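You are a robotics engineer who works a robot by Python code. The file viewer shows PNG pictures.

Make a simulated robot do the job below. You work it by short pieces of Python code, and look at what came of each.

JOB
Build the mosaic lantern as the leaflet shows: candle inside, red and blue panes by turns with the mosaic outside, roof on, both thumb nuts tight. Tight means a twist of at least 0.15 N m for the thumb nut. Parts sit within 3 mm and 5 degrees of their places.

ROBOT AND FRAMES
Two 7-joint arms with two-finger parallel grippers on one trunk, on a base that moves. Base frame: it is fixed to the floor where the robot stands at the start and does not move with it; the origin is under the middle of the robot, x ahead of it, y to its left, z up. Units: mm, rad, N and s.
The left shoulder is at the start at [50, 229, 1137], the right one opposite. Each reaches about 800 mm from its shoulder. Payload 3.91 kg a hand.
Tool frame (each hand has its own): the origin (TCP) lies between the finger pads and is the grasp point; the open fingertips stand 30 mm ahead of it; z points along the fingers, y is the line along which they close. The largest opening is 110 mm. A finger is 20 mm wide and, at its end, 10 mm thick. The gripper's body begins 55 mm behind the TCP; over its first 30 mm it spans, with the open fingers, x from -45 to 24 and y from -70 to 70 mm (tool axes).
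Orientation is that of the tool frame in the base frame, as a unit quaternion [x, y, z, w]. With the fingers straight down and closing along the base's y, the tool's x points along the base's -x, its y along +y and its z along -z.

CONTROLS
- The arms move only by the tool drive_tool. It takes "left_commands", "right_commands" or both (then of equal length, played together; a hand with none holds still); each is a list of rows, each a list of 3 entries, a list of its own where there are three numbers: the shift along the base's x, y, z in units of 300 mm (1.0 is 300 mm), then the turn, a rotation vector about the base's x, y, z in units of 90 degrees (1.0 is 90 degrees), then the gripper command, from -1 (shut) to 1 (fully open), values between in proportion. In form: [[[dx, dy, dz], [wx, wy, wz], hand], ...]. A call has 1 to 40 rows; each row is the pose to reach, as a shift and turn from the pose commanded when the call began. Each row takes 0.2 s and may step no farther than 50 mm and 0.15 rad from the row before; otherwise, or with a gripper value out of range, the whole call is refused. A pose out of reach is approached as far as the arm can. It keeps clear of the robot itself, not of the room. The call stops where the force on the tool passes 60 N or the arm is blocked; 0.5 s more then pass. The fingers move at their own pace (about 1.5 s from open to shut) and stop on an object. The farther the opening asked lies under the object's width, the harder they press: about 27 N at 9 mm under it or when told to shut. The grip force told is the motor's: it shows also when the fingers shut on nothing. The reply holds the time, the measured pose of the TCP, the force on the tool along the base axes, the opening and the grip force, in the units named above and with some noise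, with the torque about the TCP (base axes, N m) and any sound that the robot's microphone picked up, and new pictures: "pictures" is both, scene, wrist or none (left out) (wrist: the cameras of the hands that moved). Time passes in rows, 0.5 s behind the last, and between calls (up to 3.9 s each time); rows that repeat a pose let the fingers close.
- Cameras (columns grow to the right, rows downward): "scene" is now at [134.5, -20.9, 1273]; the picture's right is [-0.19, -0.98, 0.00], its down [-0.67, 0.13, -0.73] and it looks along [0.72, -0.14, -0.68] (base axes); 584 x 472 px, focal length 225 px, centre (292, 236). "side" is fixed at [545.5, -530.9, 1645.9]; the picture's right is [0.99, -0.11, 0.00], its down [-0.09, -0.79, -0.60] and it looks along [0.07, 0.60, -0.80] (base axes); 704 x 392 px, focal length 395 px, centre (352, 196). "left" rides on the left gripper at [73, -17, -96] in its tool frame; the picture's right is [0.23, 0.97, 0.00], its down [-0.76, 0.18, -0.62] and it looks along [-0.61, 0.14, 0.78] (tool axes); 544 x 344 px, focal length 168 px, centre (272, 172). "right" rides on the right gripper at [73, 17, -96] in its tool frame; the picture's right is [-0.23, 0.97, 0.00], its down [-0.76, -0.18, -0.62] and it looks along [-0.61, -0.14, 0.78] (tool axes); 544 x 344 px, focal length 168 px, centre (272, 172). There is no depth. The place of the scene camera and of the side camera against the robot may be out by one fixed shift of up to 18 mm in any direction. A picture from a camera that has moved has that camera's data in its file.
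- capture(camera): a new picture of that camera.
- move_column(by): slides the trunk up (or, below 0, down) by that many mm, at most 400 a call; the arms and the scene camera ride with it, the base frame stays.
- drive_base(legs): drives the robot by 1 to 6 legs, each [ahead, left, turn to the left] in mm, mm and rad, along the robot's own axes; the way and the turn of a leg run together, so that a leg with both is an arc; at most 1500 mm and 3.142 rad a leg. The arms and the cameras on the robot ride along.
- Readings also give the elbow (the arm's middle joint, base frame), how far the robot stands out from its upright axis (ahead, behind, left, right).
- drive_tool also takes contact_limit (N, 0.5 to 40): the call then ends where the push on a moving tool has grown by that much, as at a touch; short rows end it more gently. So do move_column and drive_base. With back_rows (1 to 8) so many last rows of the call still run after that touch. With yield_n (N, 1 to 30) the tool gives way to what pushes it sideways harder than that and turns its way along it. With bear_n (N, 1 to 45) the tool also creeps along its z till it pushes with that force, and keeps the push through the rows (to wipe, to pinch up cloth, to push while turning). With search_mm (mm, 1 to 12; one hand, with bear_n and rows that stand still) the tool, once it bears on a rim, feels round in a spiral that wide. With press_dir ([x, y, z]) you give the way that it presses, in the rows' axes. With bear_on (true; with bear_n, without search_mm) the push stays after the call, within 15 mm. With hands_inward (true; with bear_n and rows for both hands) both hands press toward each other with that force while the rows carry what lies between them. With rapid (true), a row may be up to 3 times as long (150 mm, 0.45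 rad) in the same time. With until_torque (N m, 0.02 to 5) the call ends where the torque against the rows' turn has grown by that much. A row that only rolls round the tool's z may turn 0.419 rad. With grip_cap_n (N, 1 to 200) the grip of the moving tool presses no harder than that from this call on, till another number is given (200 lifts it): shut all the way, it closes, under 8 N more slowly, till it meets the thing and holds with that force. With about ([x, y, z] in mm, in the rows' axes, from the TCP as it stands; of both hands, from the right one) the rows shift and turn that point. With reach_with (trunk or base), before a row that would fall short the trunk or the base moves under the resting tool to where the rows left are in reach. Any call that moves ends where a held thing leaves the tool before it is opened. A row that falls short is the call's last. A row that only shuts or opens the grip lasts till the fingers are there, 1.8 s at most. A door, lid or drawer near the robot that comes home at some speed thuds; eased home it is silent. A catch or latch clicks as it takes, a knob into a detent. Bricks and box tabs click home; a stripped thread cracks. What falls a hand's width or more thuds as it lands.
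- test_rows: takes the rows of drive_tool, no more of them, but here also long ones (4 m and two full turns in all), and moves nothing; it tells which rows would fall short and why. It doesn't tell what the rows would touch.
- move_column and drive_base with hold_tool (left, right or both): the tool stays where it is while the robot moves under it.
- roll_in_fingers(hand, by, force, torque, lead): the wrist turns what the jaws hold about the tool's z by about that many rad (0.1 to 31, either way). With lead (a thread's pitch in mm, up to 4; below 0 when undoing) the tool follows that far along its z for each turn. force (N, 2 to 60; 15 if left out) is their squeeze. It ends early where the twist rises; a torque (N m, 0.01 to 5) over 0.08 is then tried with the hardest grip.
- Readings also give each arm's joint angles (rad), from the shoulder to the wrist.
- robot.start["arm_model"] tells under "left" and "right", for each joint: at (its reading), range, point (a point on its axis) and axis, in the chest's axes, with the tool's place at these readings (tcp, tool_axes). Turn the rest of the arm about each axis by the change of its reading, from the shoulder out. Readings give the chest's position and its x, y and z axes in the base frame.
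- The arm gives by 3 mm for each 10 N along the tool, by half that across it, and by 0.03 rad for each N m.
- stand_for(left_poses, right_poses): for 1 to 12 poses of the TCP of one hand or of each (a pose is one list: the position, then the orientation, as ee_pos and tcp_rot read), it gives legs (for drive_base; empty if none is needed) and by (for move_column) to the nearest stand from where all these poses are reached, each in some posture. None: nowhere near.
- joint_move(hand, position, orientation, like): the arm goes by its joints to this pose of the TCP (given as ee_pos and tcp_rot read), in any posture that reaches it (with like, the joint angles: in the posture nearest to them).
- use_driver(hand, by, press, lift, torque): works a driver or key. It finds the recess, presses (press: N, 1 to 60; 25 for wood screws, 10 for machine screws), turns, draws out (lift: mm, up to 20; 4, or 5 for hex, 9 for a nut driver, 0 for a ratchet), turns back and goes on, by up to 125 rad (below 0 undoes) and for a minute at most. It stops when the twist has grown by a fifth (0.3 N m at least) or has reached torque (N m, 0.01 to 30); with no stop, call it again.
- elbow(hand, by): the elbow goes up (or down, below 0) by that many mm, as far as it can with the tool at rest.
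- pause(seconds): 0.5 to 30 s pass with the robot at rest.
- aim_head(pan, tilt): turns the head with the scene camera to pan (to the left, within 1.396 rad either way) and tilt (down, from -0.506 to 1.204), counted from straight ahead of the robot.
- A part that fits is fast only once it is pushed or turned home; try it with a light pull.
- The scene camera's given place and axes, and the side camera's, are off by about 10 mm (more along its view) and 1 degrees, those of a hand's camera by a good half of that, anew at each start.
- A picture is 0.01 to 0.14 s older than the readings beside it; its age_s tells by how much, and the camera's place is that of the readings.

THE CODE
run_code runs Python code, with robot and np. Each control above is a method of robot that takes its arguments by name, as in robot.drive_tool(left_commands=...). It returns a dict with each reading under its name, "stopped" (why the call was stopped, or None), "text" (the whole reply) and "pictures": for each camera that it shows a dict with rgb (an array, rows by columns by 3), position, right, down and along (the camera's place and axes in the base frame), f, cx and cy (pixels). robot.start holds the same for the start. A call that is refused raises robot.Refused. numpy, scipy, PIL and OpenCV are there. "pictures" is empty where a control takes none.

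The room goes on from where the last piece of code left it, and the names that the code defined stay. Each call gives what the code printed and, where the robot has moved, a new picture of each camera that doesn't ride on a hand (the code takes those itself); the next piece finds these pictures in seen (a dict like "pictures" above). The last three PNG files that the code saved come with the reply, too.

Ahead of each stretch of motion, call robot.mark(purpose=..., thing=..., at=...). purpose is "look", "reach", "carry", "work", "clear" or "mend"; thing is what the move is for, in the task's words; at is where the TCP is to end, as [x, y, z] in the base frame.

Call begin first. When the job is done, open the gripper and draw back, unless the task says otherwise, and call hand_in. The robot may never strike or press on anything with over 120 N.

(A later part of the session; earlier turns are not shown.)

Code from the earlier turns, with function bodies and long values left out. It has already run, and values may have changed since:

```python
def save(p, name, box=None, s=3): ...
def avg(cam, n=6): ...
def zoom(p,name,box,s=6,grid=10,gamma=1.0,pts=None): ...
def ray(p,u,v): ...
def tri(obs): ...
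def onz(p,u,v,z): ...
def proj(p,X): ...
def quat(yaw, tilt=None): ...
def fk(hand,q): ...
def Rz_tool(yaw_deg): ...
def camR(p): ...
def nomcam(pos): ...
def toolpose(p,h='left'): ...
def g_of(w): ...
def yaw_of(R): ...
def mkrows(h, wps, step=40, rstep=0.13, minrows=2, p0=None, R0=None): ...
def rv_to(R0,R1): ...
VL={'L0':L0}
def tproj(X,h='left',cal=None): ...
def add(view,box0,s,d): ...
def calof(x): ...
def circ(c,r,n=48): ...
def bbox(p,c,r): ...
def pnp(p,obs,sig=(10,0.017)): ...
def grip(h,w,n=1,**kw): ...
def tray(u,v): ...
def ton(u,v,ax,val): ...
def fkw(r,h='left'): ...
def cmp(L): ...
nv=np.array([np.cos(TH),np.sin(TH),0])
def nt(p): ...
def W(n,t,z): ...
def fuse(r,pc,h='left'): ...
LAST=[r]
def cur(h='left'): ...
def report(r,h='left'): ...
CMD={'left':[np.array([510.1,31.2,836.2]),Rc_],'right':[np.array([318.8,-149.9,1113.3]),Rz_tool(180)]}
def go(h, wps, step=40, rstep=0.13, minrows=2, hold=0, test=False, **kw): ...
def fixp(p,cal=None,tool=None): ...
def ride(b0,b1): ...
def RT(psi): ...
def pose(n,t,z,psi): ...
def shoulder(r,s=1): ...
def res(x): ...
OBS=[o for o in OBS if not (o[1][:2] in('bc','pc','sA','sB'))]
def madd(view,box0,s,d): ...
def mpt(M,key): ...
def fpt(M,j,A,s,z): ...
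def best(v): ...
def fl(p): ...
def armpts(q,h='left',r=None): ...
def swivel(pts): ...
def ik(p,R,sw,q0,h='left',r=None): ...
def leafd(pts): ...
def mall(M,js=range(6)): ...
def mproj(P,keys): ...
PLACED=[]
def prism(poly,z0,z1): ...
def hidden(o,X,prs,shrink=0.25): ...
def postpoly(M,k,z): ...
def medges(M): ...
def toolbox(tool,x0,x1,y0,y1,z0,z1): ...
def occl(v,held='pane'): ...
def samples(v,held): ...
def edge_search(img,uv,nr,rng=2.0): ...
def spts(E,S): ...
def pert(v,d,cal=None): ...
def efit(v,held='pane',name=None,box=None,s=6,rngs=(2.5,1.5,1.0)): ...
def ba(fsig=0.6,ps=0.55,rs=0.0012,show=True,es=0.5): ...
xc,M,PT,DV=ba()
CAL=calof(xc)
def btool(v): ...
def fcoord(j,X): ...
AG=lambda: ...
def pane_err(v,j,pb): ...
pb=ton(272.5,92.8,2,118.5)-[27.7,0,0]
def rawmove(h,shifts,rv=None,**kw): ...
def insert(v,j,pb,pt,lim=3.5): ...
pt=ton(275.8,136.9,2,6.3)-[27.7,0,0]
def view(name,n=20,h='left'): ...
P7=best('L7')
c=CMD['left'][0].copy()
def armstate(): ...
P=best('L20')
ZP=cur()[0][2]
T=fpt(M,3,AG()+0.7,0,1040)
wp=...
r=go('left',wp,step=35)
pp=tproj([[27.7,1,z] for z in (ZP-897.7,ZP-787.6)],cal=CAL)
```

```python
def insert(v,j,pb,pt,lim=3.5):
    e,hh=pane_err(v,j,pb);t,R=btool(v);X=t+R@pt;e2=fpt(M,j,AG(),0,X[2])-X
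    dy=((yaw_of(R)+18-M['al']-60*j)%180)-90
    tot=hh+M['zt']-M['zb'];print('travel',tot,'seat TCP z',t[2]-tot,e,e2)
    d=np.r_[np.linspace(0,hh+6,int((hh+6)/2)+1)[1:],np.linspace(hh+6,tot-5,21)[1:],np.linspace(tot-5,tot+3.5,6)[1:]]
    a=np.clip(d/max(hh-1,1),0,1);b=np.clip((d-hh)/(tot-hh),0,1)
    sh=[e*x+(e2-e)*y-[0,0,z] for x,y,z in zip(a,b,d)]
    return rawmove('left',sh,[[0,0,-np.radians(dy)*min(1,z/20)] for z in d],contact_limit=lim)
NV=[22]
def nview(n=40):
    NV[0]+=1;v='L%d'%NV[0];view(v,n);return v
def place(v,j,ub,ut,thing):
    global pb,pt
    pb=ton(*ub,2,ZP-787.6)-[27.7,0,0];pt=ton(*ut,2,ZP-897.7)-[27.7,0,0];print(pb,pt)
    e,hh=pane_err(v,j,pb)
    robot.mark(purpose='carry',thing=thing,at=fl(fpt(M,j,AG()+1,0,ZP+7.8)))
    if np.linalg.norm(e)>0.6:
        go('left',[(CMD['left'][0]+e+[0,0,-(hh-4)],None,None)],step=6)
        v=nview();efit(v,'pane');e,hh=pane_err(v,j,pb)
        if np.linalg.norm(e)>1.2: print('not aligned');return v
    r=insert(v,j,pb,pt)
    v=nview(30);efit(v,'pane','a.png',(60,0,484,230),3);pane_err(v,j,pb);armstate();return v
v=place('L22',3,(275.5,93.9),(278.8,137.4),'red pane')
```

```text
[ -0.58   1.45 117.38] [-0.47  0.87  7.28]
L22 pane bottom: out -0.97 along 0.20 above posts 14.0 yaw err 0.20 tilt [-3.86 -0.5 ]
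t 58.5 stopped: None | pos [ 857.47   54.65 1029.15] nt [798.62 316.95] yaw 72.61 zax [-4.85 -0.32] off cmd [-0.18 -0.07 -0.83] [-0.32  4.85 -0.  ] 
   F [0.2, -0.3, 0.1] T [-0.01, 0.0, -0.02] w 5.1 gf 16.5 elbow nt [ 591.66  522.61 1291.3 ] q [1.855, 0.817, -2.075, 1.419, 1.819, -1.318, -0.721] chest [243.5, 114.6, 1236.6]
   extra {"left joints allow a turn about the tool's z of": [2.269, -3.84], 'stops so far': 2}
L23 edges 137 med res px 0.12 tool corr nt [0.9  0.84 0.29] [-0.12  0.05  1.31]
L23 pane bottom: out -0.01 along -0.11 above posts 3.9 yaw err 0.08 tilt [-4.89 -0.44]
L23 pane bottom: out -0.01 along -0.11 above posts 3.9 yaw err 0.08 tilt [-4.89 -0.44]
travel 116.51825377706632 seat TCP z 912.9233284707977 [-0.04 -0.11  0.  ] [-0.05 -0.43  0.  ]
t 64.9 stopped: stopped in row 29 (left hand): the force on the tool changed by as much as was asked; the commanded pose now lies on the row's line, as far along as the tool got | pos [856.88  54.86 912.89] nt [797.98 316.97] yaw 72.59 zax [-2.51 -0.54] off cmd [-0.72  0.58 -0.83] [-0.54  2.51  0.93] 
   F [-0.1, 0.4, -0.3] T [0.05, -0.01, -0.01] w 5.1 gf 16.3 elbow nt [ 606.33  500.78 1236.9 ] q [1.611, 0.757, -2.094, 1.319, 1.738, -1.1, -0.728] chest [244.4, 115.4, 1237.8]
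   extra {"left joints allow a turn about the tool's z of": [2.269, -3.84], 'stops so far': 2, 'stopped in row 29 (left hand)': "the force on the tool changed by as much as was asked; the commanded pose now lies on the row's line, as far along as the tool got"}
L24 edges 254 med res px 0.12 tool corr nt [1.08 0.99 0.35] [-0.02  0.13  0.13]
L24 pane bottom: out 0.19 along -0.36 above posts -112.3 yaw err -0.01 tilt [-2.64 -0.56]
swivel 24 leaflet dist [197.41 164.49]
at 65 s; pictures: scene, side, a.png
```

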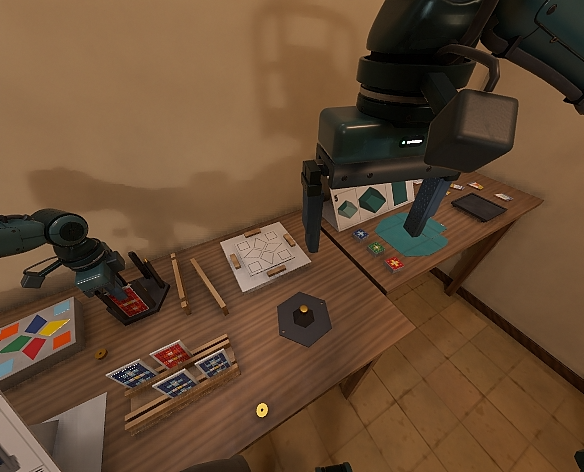

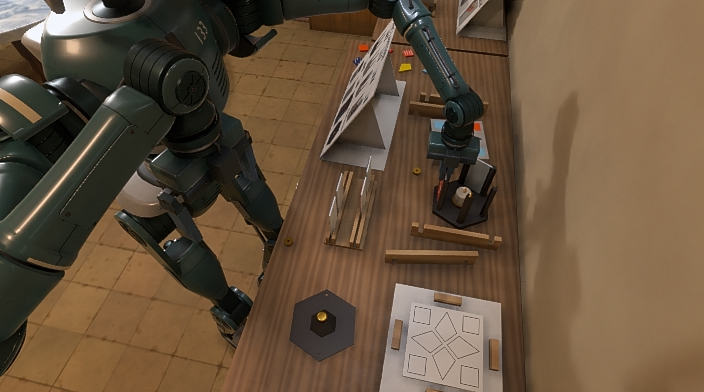

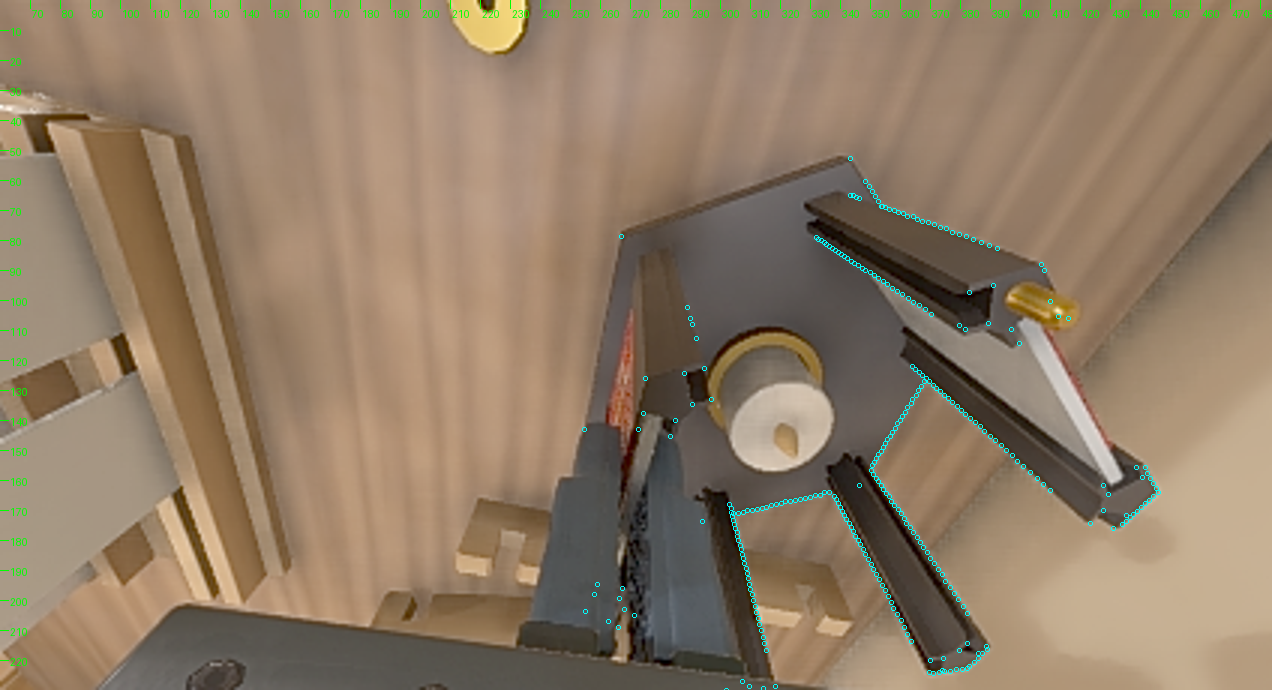

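```python
def release(j,thing):
    PLACED.append(j);c=CMD['left'][0].copy()
    robot.mark(purpose='clear',thing=thing,at=fl([c[0],c[1],960]))
    grip('left',20);return np.array([c[0],c[1],955.])
up=release(3,'red pane')
robot.mark(purpose='reach',thing='red pane',at=fl(W(607.3,239.4,945)))
r=go('left',[(up,None,None),(W(760,302,972),RT(90),None),(W(640,252,965),RT(89.8),None),(W(607.3,239.4,945),RT(89.8),None)]);armstate()
v=nview(30);P=best(v)
pp=proj(P,np.array([W(607.5,239.2+s*27.7,897.7) for s in (1,-1)]));print(pp)
zoom(VL[v],'a.png',(245,80,305,180),11,gamma=0.9,pts=pp)
```

```text
t 65.5 stopped: None | pos [856.87  54.87 912.86] nt [797.98 316.97] yaw 72.59 zax [-2.51 -0.44] off cmd [-0.73  0.58 -0.85] [-0.44  2.51  0.96] 
   F [0.0, -0.1, -0.5] T [0.02, -0.02, -0.02] w 19.6 gf 0.0 elbow nt [ 606.33  500.78 1236.9 ] q [1.611, 0.757, -2.094, 1.319, 1.738, -1.1, -0.728] chest [244.5, 115.4, 1237.9]
   extra {'left_mean force': [-0.37, 0.04, 0.26], 'right_mean force': [-0.12, 0.22, -0.08], "left joints allow a turn about the tool's z of": [2.269, -3.84], 'stops so far': 2}
t 67.6 stopped: None | pos [649.64  40.99 944.04] nt [605.18 239.73] yaw 71.68 zax [ 2.33 -0.68] off cmd [-1.91  0.97 -0.96] [-0.68 -2.33 -2.15] 
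   F [0.6, -0.4, 0.6] T [-0.01, -0.01, 0.0] w 19.6 gf 0.0 elbow nt [ 601.14  508.66 1267.9 ] q [1.758, 0.775, -2.154, 2.094, 1.454, -1.115, 0.051] chest [243.5, 114.8, 1235.4]
   extra {"left joints allow a turn about the tool's z of": [2.967, -2.967], 'stops so far': 2}
swivel 21 leaflet dist [226.99 156.5 ]
[[278.3  116.05]
 [265.04 168.1 ]]
at 68 s; pictures: scene, side, a.png
```

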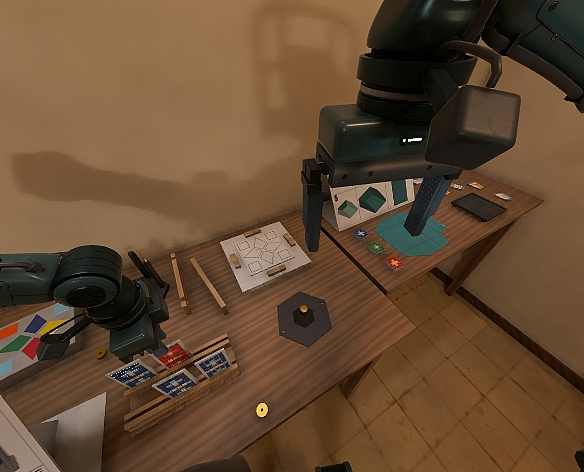

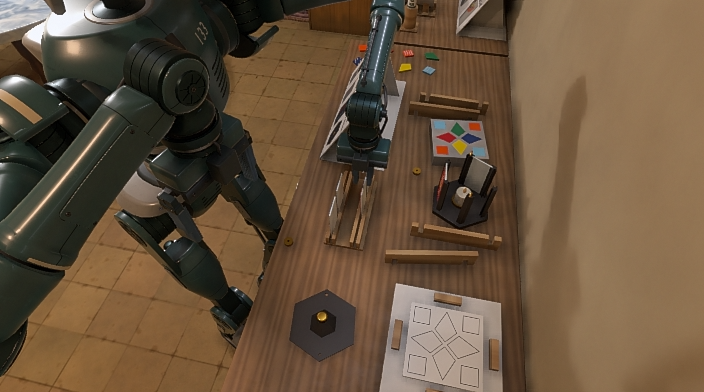

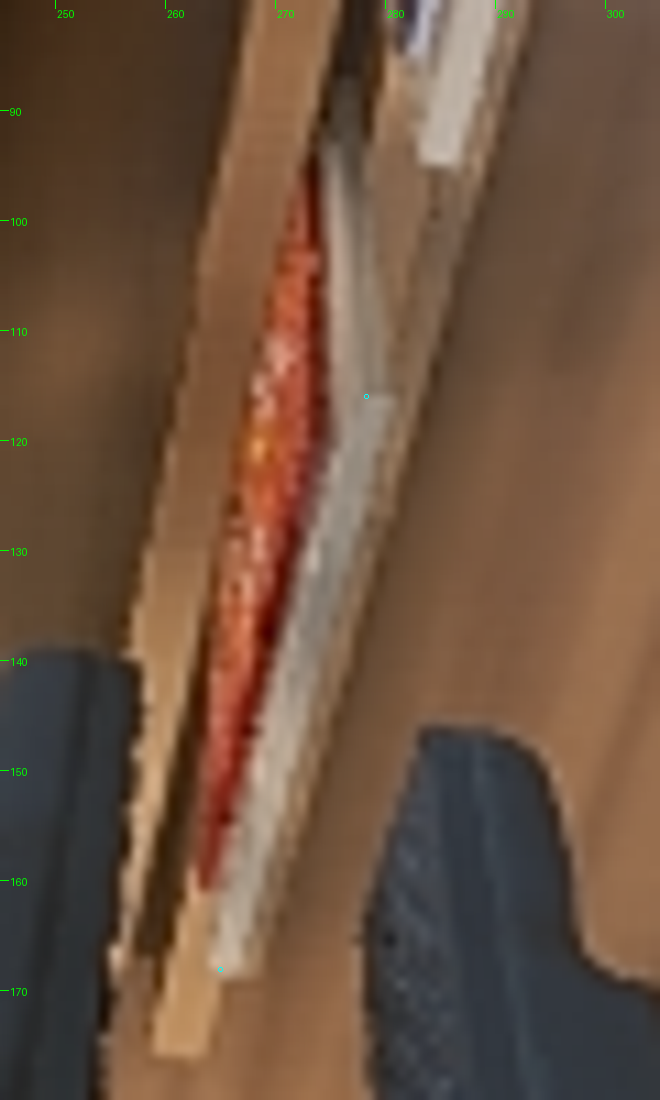

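```python
def pick(v,u1,u2,thing):
    global ZP
    P=best(v);a=onz(P,*u1,897.7);b=onz(P,*u2,897.7);print(nt(a),nt(b))
    tg=(a+b)/2-nv*0.9;tg[2]=904.5
    robot.mark(purpose='reach',thing=thing,at=fl(tg))
    c=CMD['left'][0]+tg-btool(v)[0]
    go('left',[(c,None,16)],step=18);r=grip('left',0);ZP=cur()[0][2];armstate()
    assert 3.5<r['left_width']<6.5
    return c
def look_pane(j):
    v=nview(40);efit(v,'pane','a.png',(160,20,390,170),5)
    pp=tproj([[27.7,0,z] for z in (ZP-897.7,ZP-787.6)],cal=CAL)
    zoom(VL[v],'b.png',(255,78,295,148),16,grid=5,gamma=0.7);return v
c=pick(v,(279.0,115.9),(265.9,168.8),'red pane')
T=fpt(M,5,AG()+1,0,1040)
robot.mark(purpose='carry',thing='red pane',at=fl(T))
wp=[(c+[0,0,50],None,None),(W(612,239,1020),RT(100),None),(W(680,245,1058),RT(130),None),(W(872,266,1056),RT(207),None),(T,RT(210+M['al']),None)]
go('left',wp+[(fpt(M,5,AG()+1,0,908),RT(210+M['al']),None)],test=True)
r=go('left',wp,step=35);armstate()
v=look_pane(5)
```

```text
[608.04 267.15 897.7 ] [608.55 210.8  897.7 ]
t 68.8 stopped: None | pos [651.98  38.42 904.25] nt [608.2  238.01] yaw 71.57 zax [ 2.45 -0.18] off cmd [-1.44 -0.19 -1.21] [-0.17 -2.45 -4.05] 
   F [0.7, 0.3, -0.2] T [0.0, -0.02, -0.01] w 17.1 gf 0.1 elbow nt [ 605.18  494.93 1246.2 ] q [1.66, 0.738, -2.176, 2.025, 1.374, -1.054, 0.059] chest [243.5, 114.9, 1235.4]
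   extra {"left joints allow a turn about the tool's z of": [2.967, -2.967], 'stops so far': 2}
t 70.0 stopped: None | pos [651.98  39.02 904.21] nt [608.01 238.58] yaw 71.61 zax [0.71 0.88] off cmd [-1.45  0.4  -1.25] [ 0.88 -0.71 -3.34] 
   F [0.5, -0.4, 0.0] T [-0.01, 0.05, -0.02] w 5.0 gf 16.5 elbow nt [ 605.18  494.93 1246.2 ] q [1.66, 0.74, -2.175, 2.025, 1.377, -1.056, 0.056] chest [243.6, 114.8, 1235.4]
   extra {'left_mean force': [-0.06, 0.32, 0.02], 'right_mean force': [-0.19, -0.21, -0.39], "left joints allow a turn about the tool's z of": [2.967, -2.967], 'stops so far': 2}
swivel 22 leaflet dist [205.33 129.37]
23 every row is in reach
t 74.5 stopped: None | pos [ 927.41  -20.62 1038.18] nt [888.39 266.97] yaw 192.58 zax [-0.86 -5.39] off cmd [ 0.21  0.02 -1.82] [-5.39  0.86 -0.57] 
   F [-0.3, -0.3, -0.9] T [0.03, 0.03, 0.01] w 5.1 gf 16.2 elbow nt [ 623.41  409.7  1271.4 ] q [1.719, 0.436, -2.054, 0.73, 1.981, -1.398, 1.077] chest [244.0, 115.3, 1237.9]
   extra {"left joints allow a turn about the tool's z of": [4.014, -1.92], 'stops so far': 2}
swivel 25 leaflet dist [227.6 231.8]
L26 edges 121 med res px 0.12 tool corr nt [-0.53  0.91  0.09] [-0.12 -0.14  0.18]
at 74 s; pictures: scene, side, a.png, b.png
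```

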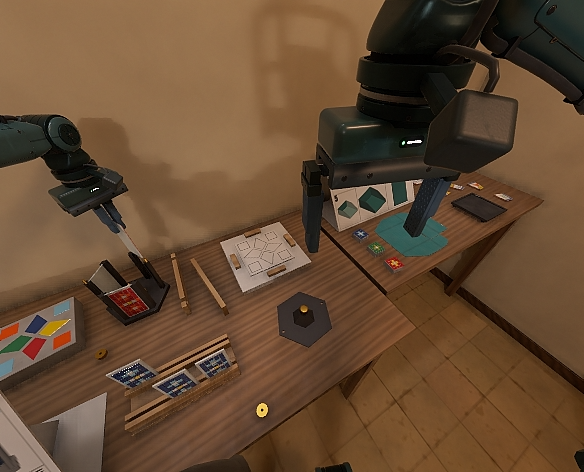

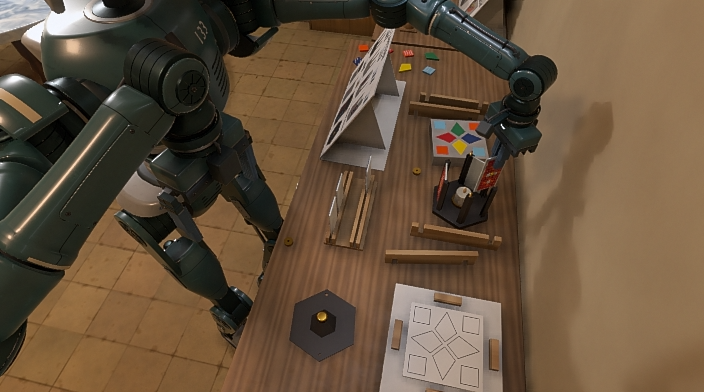

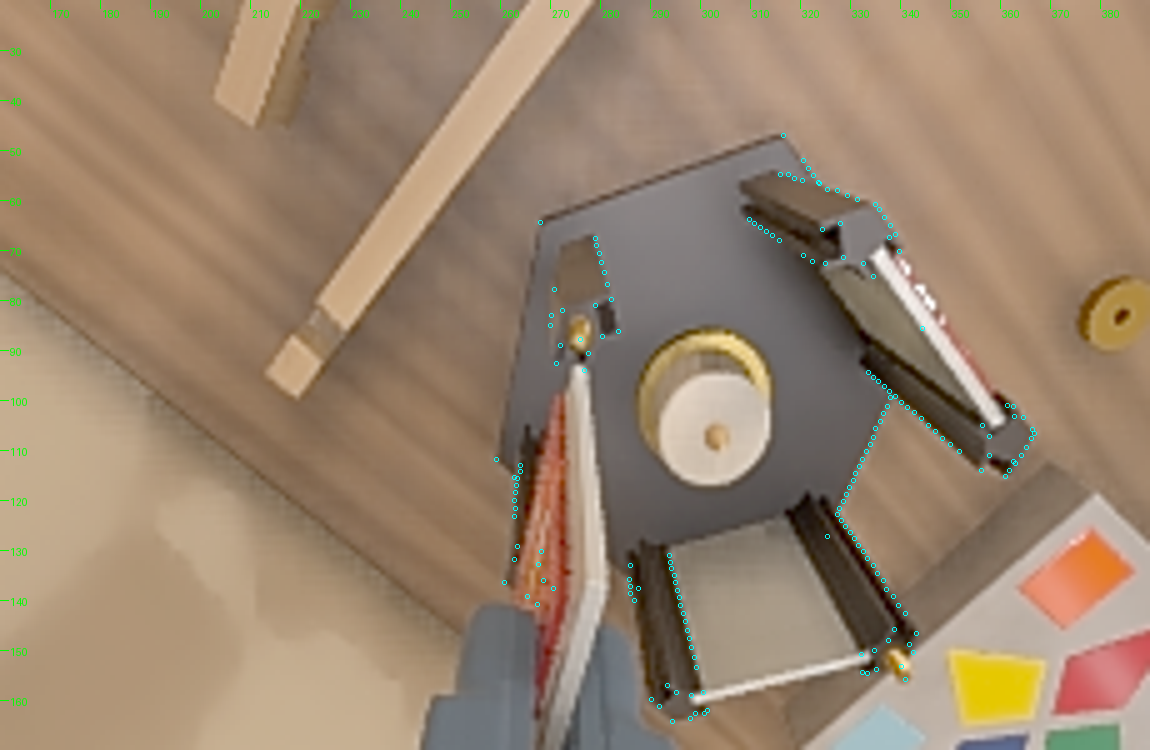

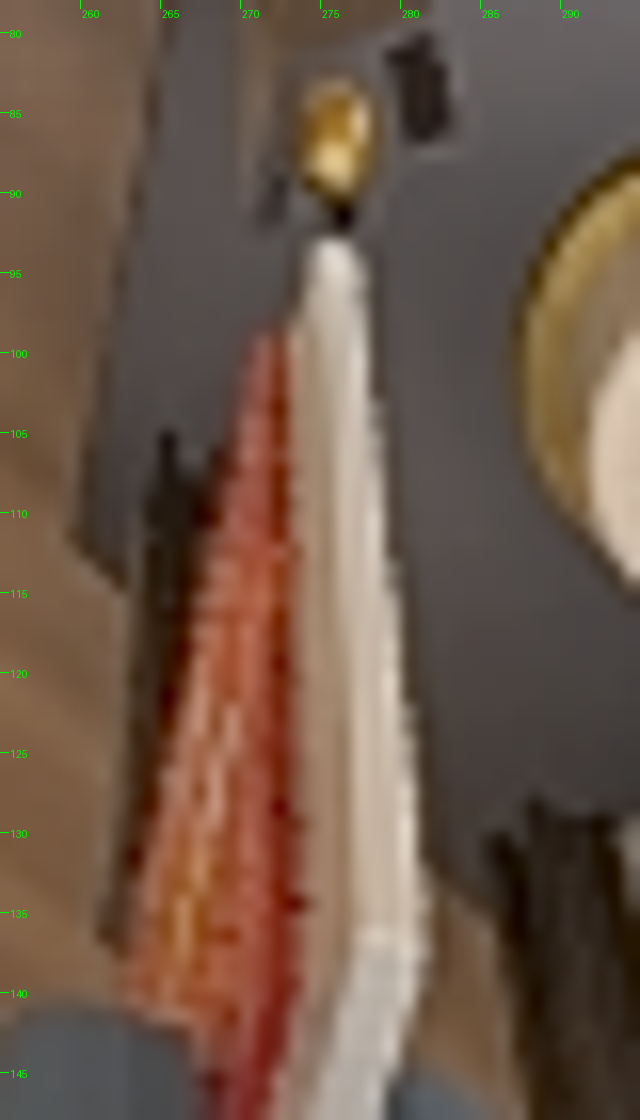

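```python
v=place(v,5,(275.9,92.9),(279.4,136.5),'red pane')
```

```text
[  0.75   1.58 116.61] [0.59 0.95 6.51]
L26 pane bottom: out -0.99 along -0.75 above posts 13.5 yaw err -0.02 tilt [-0.72 -5.51]
t 75.3 stopped: None | pos [ 928.06  -21.69 1029.25] nt [889.34 266.16] yaw 192.46 zax [ 0.03 -5.41] off cmd [-0.08 -0.23 -1.24] [-5.41 -0.04 -2.62] 
   F [-0.1, 0.3, -1.2] T [-0.03, -0.01, -0.04] w 5.1 gf 16.3 elbow nt [ 623.47  401.73 1266.1 ] q [1.7, 0.428, -2.049, 0.712, 1.977, -1.388, 1.068] chest [244.0, 115.2, 1237.9]
   extra {"left joints allow a turn about the tool's z of": [4.014, -1.92], 'stops so far': 2}
L27 edges 113 med res px 0.12 tool corr nt [-0.27  1.4   0.12] [-0.01 -0.04  1.78]
L27 pane bottom: out -0.10 along 0.23 above posts 4.6 yaw err -0.05 tilt [ 0.08 -5.41]
L27 pane bottom: out -0.10 along 0.23 above posts 4.6 yaw err -0.05 tilt [ 0.08 -5.41]
travel 117.20847042630703 seat TCP z 912.1595941298606 [-0.21 -0.15  0.  ] [-0.48 -0.16  0.  ]
t 82.0 stopped: stopped in row 30 (left hand): the force on the tool changed by as much as was asked; the commanded pose now lies on the row's line, as far along as the tool got | pos [927.31 -21.22 911.69] nt [888.49 266.37] yaw 192.49 zax [ 0.51 -5.77] off cmd [-0.34  0.39 -1.24] [-5.77 -0.51 -3.  ] 
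   F [0.5, -0.1, -0.7] T [0.0, 0.03, 0.01] w 5.1 gf 16.1 elbow nt [ 622.68  371.5  1194.3 ] q [1.452, 0.332, -2.039, 0.504, 1.976, -1.23, 0.979] chest [243.9, 115.7, 1237.7]
   extra {"left joints allow a turn about the tool's z of": [4.014, -2.094], 'stops so far': 2, 'stopped in row 30 (left hand)': "the force on the tool changed by as much as was asked; the commanded pose now lies on the row's line, as far along as the tool got"}
L28 edges 215 med res px 0.12 tool corr nt [0.24 0.32 0.71] [ 0.09 -0.34  0.67]
L28 pane bottom: out 0.52 along -0.43 above posts -112.4 yaw err -0.09 tilt [ 0.85 -5.68]
swivel 27 leaflet dist [157.12 156.  ]
at 82 s; pictures: scene, side, a.png
```

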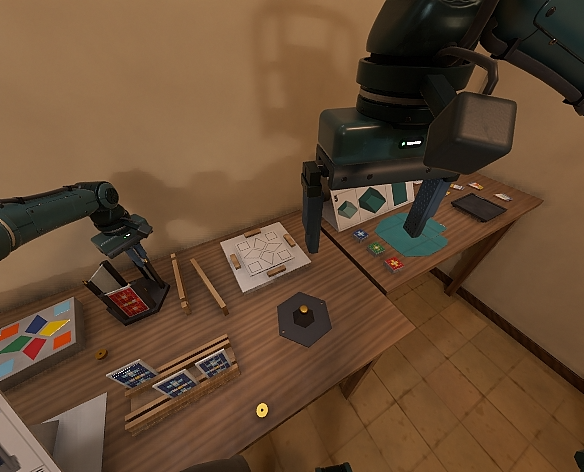

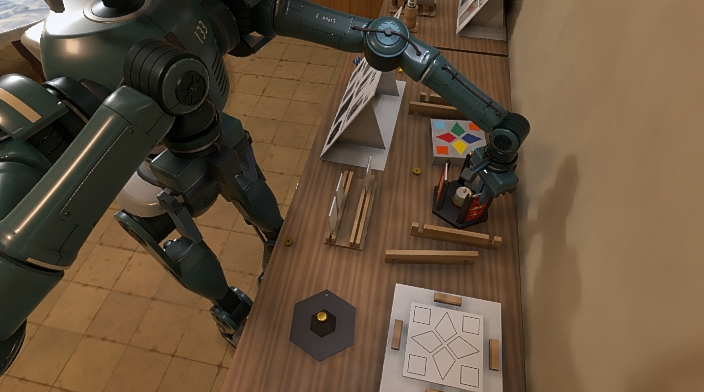

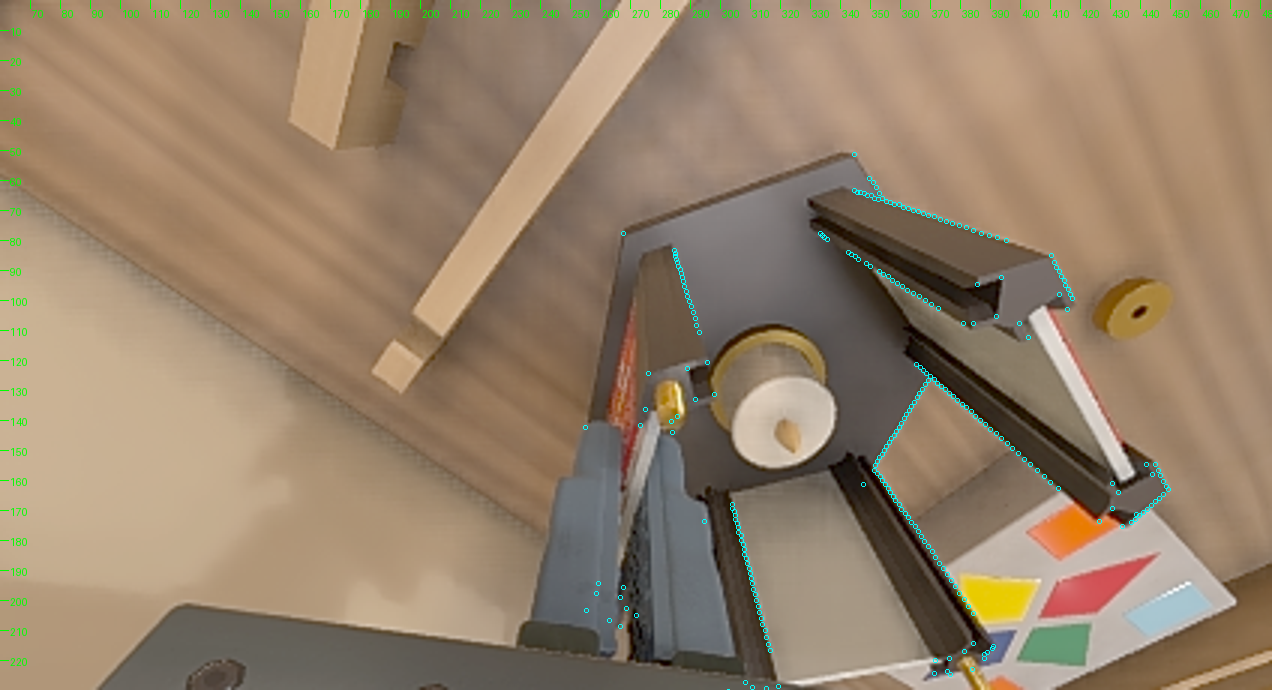

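```python
q0=np.array([1.07,1.1,-1.51,2.12,1.17,-1.37,2.94])
for z,psi in ((905,269.5),(930,269.5),(945,269.5),(945,264),(1020,250)):
    out=[]
    for sw in (-10,-5,0,5,10,15,22):
        q,e=ik(W(608,312.3,z),RT(psi),np.radians(sw),q0);out.append('%d: j7 %.2f d %.0f'%(sw,q[6],leafd(armpts(q)[2]).min()))
    print(z,psi,out)
print(nt(onz(best('L25'),284.8,95.0,897.7)))
```

```text
905 269.5 ['-10: j7 2.87 d 67', '-5: j7 2.91 d 71', '0: j7 2.94 d 76', '5: j7 2.97 d 80', '10: j7 2.99 d 84', '15: j7 3.02 d 88', '22: j7 3.05 d 93']
930 269.5 ['-10: j7 2.89 d 87', '-5: j7 2.92 d 91', '0: j7 2.95 d 97', '5: j7 2.97 d 101', '10: j7 2.99 d 105', '15: j7 3.01 d 109', '22: j7 3.04 d 114']
945 269.5 ['-10: j7 2.90 d 99', '-5: j7 2.93 d 104', '0: j7 2.95 d 109', '5: j7 2.97 d 114', '10: j7 2.99 d 118', '15: j7 3.01 d 122', '22: j7 3.03 d 126']
945 264 ['-10: j7 2.80 d 99', '-5: j7 2.83 d 104', '0: j7 2.85 d 109', '5: j7 2.88 d 114', '10: j7 2.90 d 118', '15: j7 2.91 d 122', '22: j7 2.93 d 126']
1020 250 ['-10: j7 2.60 d 154', '-5: j7 2.61 d 168', '0: j7 2.62 d 174', '5: j7 2.63 d 180', '10: j7 2.63 d 185', '15: j7 2.63 d 188', '22: j7 2.62 d 191']
[608.35 283.83 897.7 ]
at 82 s; pictures: none, as the robot has not moved
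```

```python
up=release(5,'red pane')
robot.mark(purpose='reach',thing='blue pane',at=fl(W(608,312,945)))
wp=[(up+[0,0,5],RT(210.6),None),(W(850,270,978),RT(218),None),(W(640,305,968),RT(266),None),(W(608.5,312,945),RT(269.5),None)]
r=go('left',wp);armstate()
v=nview(30);P=best(v)
pp=proj(P,np.array([W(608.5,312+s*27.7,897.7) for s in (1,-1)]));print(pp)
zoom(VL[v],'a.png',(245,80,305,180),11,gamma=0.9,pts=pp)
```

```text
t 82.6 stopped: None | pos [927.29 -21.27 911.65] nt [888.48 266.32] yaw 192.49 zax [ 0.48 -5.79] off cmd [-0.36  0.34 -1.28] [-5.79 -0.49 -3.  ] 
   F [0.3, 1.3, 0.3] T [0.01, 0.0, 0.0] w 20.3 gf 0.1 elbow nt [ 622.68  371.5  1194.3 ] q [1.452, 0.332, -2.039, 0.504, 1.976, -1.23, 0.979] chest [244.0, 115.7, 1237.8]
   extra {'left_mean force': [-0.13, 0.27, -0.22], 'right_mean force': [0.07, -0.1, -0.04], "left joints allow a turn about the tool's z of": [4.014, -2.094], 'stops so far': 2}
t 85.5 stopped: None | pos [674.91 107.2  942.57] nt [608.75 310.51] yaw 251.63 zax [-2.36  2.95] off cmd [-0.22 -1.49 -2.43] [2.95 2.36 2.32] 
   F [0.2, -0.1, 0.2] T [-0.04, 0.03, 0.01] w 20.3 gf 0.0 elbow nt [ 557.28  584.41 1245.9 ] q [1.665, 1.061, -2.077, 2.164, 1.367, -1.199, 3.012] chest [243.6, 114.5, 1239.5]
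   extra {"left joints allow a turn about the tool's z of": [5.934, 0.0], 'stops so far': 2}
swivel 15 leaflet dist [210.73 120.38]
[[262.85 169.23]
 [275.62 117.17]]
at 86 s; pictures: scene, side, a.png
```

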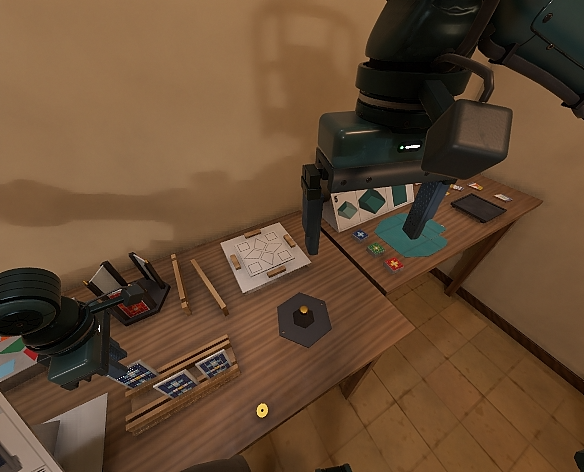

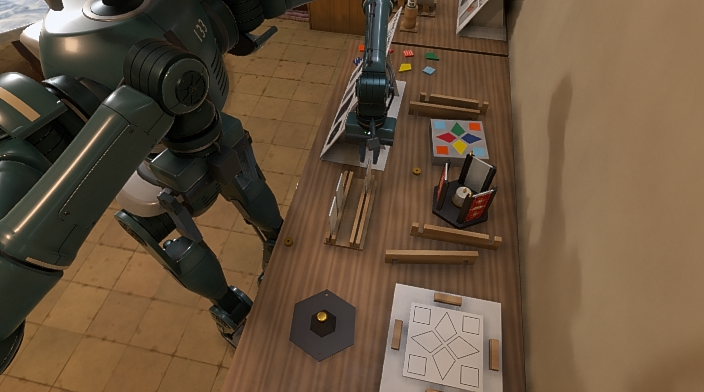

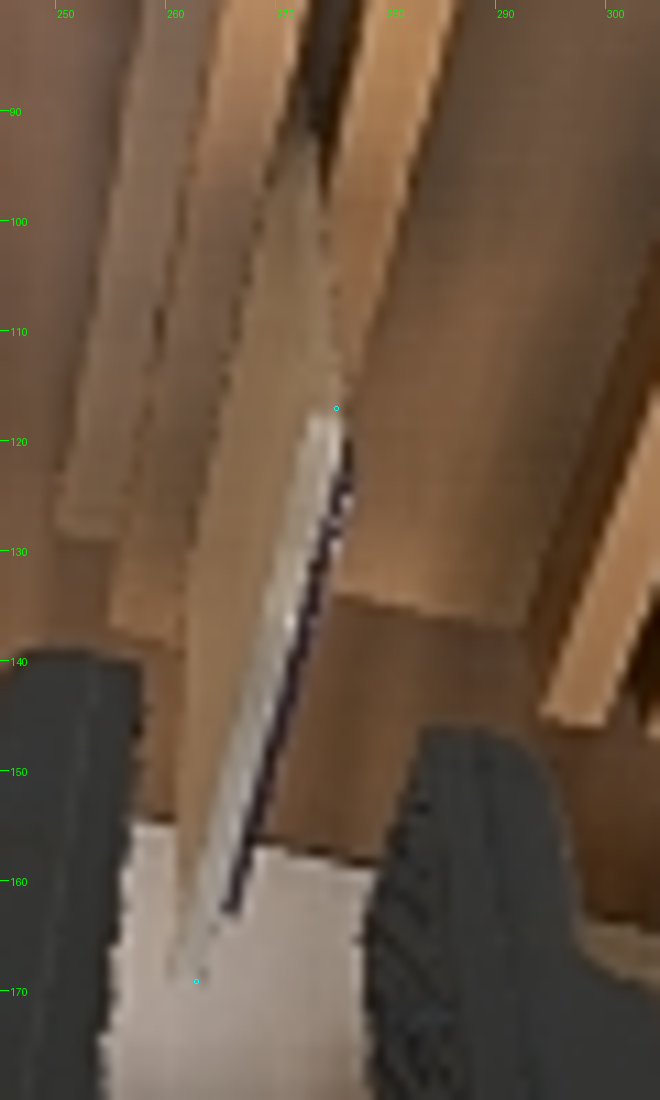

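```python
c=pick(v,(274.9,117.6),(262.1,169.6),'blue pane')
def rz(psi):
    return [0,0,np.radians(psi-(yaw_of(CMD['left'][1])+18))]
T=fpt(M,0,AG()+1.5,0,1041)
robot.mark(purpose='carry',thing='blue pane',at=fl(T))
wp=[(c+[0,0,48],None,None),(W(615,308,1005),rz(255),None),(W(700,305,1056),rz(205),None),(W(900,316,1058),rz(96),None),(T,rz(90+M['al']),None)]
go('left',wp+[(fpt(M,0,AG()+1.5,0,908),rz(90+M['al']),None)],test=True)
```

```text
[608.99 284.78 897.7 ] [609.16 340.33 897.7 ]
t 86.6 stopped: None | pos [674.9  110.16 905.88] nt [607.82 313.32] yaw 251.59 zax [-4.23  5.  ] off cmd [-0.32 -0.65 -1.05] [5.01 4.22 1.66] 
   F [-0.4, -0.6, 0.0] T [0.0, -0.02, -0.03] w 17.0 gf 0.0 elbow nt [ 556.27  580.72 1219.2 ] q [1.525, 1.054, -2.037, 2.117, 1.276, -1.161, 3.012] chest [243.6, 114.6, 1238.8]
   extra {"left joints allow a turn about the tool's z of": [6.109, 0.0], 'stops so far': 2}
t 87.9 stopped: None | pos [675.16 110.67 906.53] nt [607.92 313.89] yaw 251.55 zax [ 2.33 -0.04] off cmd [-0.05 -0.15 -0.4 ] [-0.04 -2.33  0.8 ] 
   F [-0.1, -0.2, 0.9] T [-0.01, -0.07, 0.01] w 4.9 gf 16.0 elbow nt [ 558.98  582.76 1219.7 ] q [1.525, 1.058, -2.037, 2.124, 1.265, -1.159, 3.018] chest [243.5, 114.6, 1238.8]
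   extra {'left_mean force': [0.14, -0.18, 0.14], 'right_mean force': [0.07, -0.01, -0.02], "left joints allow a turn about the tool's z of": [6.109, 0.0], 'stops so far': 2}
swivel 15 leaflet dist [187.97  89.09]
30 left hand would fall short: row 29, 30 (row 29: the arm is stretched; short by 30.0 mm and 0.0 rad; the last pose is in reach with the trunk moved by -50.0 mm; with reach_with the robot looks for a place from which the rows are in reach)
at 88 s; pictures: scene, side
```

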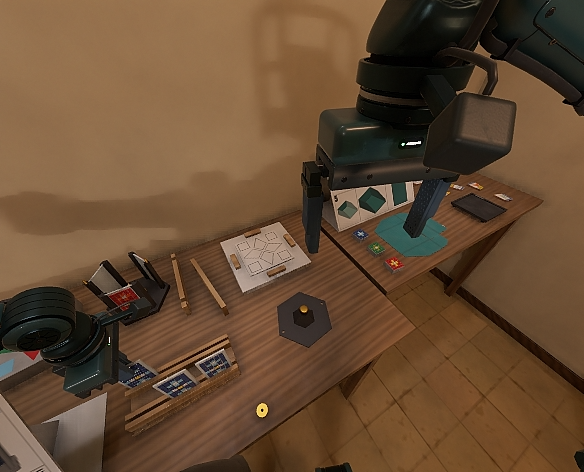

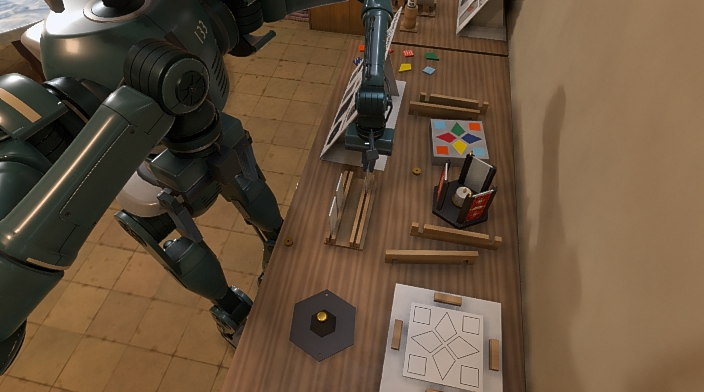

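```python
wp=[(c+[0,0,48],None,None),(W(615,308,1005),rz(255),None),(W(700,305,1075),rz(205),None),(T+[0,0,62],rz(90+M['al']),None)]
go('left',wp,test=True)
r=go('left',wp,step=35);armstate()
if not r['stopped'] and np.linalg.norm(cur()[0]-CMD['left'][0])<4:
    r=robot.move_column(by=-62)
    for h in CMD: CMD[h][0]=CMD[h][0]+[0,0,-62]
    report(r);armstate()
    go('left',[(CMD['left'][0]+[0,0,-132],None,None)],test=True,step=10)
v=look_pane(0)
```

```text
27 every row is in reach
t 93.9 stopped: None | pos [ 970.12   19.12 1102.04] nt [916.74 317.97] yaw 72.40 zax [-0.12 -1.06] off cmd [-0.83  0.09 -0.96] [-1.06  0.12 -3.67] 
   F [-0.3, 0.6, -0.8] T [-0.03, 0.04, 0.0] w 4.9 gf 16.8 elbow nt [ 626.17  389.88 1268.7 ] q [1.677, 0.384, -1.667, 0.365, 1.66, -1.642, -1.267] chest [243.6, 114.8, 1239.1]
   extra {"left joints allow a turn about the tool's z of": [1.745, -4.189], 'stops so far': 2}
swivel 4 leaflet dist [225.77 229.97]
t 95.2 stopped: None | pos [ 970.84   19.71 1040.84] nt [917.23 318.75] yaw 72.49 zax [ 1.32 -2.06] off cmd [-0.12  0.69 -0.16] [-2.05 -1.33 -2.16] 
   F [0.7, -0.4, -0.8] T [-0.01, 0.01, 0.02] w 4.9 gf 16.6 elbow nt [ 623.17  387.12 1206.2 ] q [1.689, 0.377, -1.719, 0.353, 1.707, -1.635, -1.272] chest [243.3, 115.7, 1176.4]
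   extra {'stops so far': 2}
swivel 7 leaflet dist [166.05 170.46]
15 every row is in reach
L30 edges 140 med res px 0.17 tool corr nt [-0.19  0.9  -0.26] [-0.31 -0.35 -0.68]
at 95 s; pictures: scene, side, a.png, b.png
```

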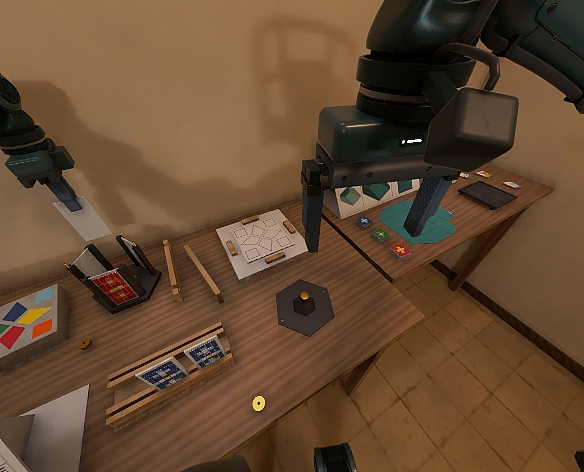

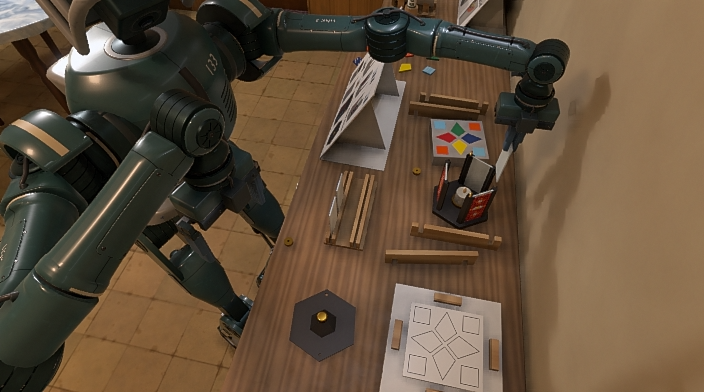

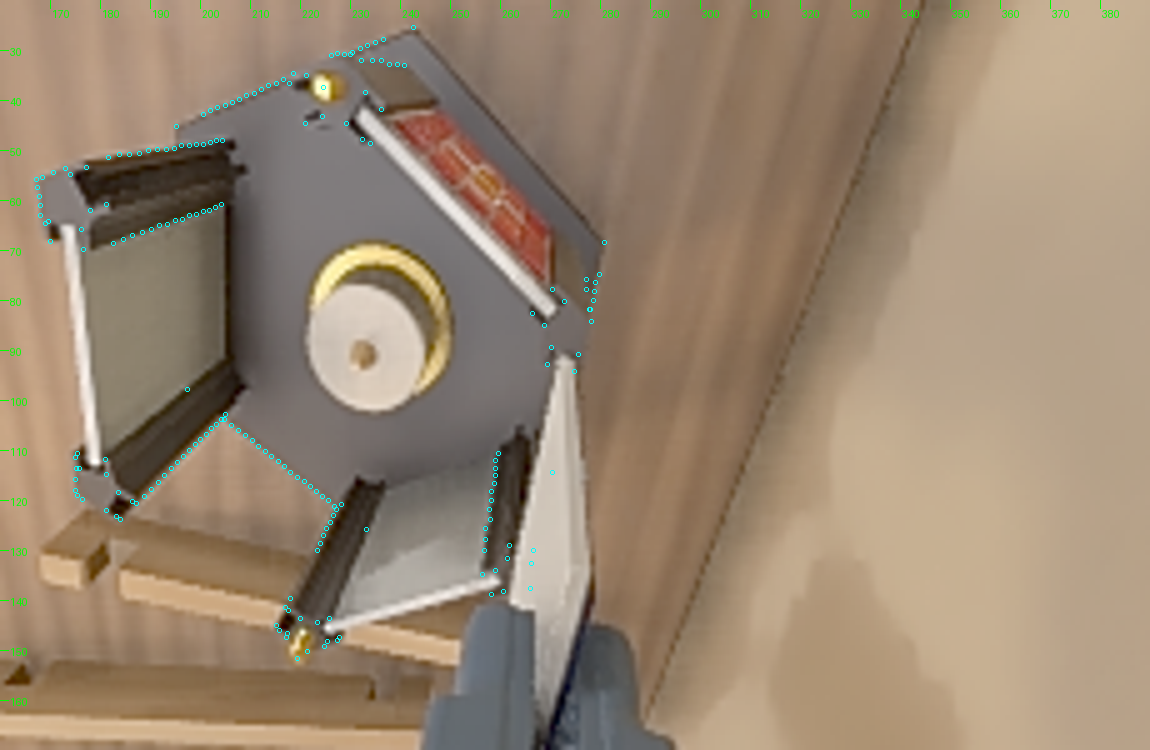

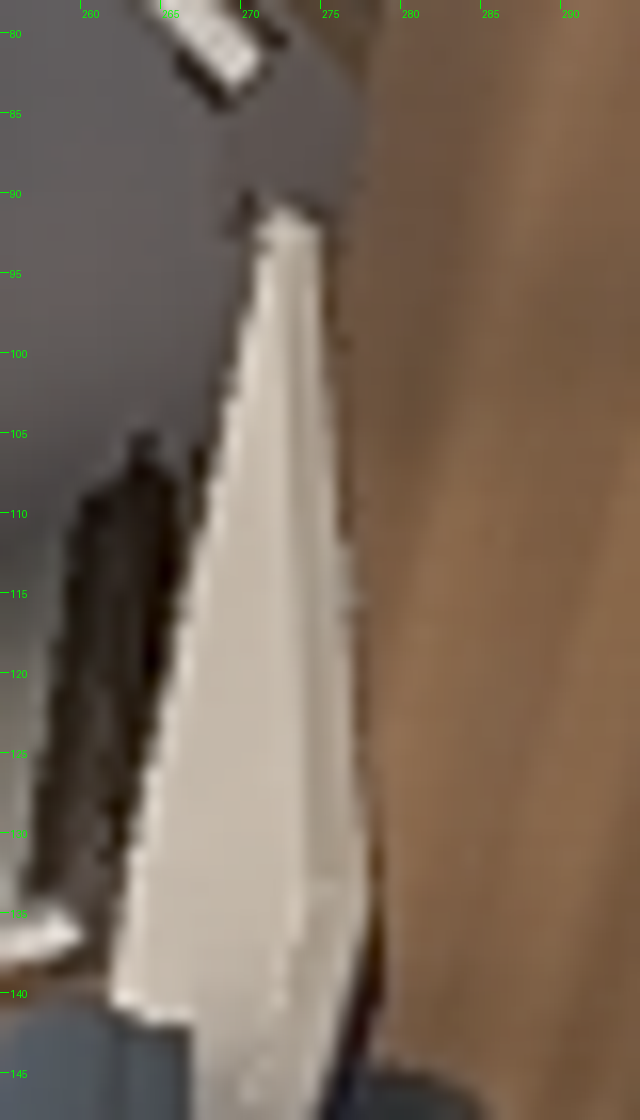

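```python
v=place(v,0,(273.2,91.4),(276.1,133.6),'blue pane')
```

```text
[  1.09  -1.67 118.93] [ 0.99 -1.26  8.83]
L30 pane bottom: out -0.39 along 2.41 above posts 13.5 yaw err -0.16 tilt [ 1.67 -2.37]
t 96.1 stopped: None | pos [ 970.28   16.38 1029.86] nt [917.73 315.41] yaw 72.41 zax [ 0.75 -0.63] off cmd [-0.33 -0.23 -1.65] [-0.63 -0.75 -3.48] 
   F [0.0, 0.3, -1.1] T [-0.04, 0.01, -0.03] w 4.9 gf 16.6 elbow nt [ 624.9   385.05 1203.6 ] q [1.672, 0.38, -1.714, 0.372, 1.703, -1.62, -1.258] chest [243.5, 115.5, 1176.4]
   extra {"left joints allow a turn about the tool's z of": [1.745, -4.189], 'stops so far': 2}
L31 edges 156 med res px 0.14 tool corr nt [-0.54  0.86 -0.14] [-0.26 -0.52 -2.  ]
L31 pane bottom: out -0.38 along -0.82 above posts 2.6 yaw err -0.31 tilt [ 1.27 -0.89]
L31 pane bottom: out -0.38 along -0.82 above posts 2.6 yaw err -0.31 tilt [ 1.27 -0.89]
travel 115.24738350723896 seat TCP z 914.4738370676239 [0.61 0.67 0.  ] [0.38 0.79 0.  ]
t 102.8 stopped: stopped in row 29 (left hand): the force on the tool changed by as much as was asked; the commanded pose now lies on the row's line, as far along as the tool got | pos [969.4   17.4  914.76] nt [916.58 316.11] yaw 72.94 zax [ 0.18 -1.72] off cmd [-1.59  0.01 -1.65] [-1.72 -0.18  0.28] 
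   F [-0.6, -0.1, 0.4] T [-0.02, 0.0, 0.0] w 4.9 gf 16.3 elbow nt [ 626.26  372.45 1142.  ] q [1.463, 0.335, -1.651, 0.271, 1.656, -1.44, -1.3] chest [243.3, 115.5, 1176.4]
   extra {"left joints allow a turn about the tool's z of": [1.745, -4.363], 'stops so far': 2, 'stopped in row 29 (left hand)': "the force on the tool changed by as much as was asked; the commanded pose now lies on the row's line, as far along as the tool got"}
L32 edges 230 med res px 0.13 tool corr nt [ 0.85  1.4  -0.37] [ 0.47 -0.66 -0.64]
L32 pane bottom: out -0.17 along 0.35 above posts -112.7 yaw err 0.29 tilt [ 0.85 -1.25]
swivel 6 leaflet dist [108.31 108.79]
at 103 s; pictures: scene, side, a.png
```

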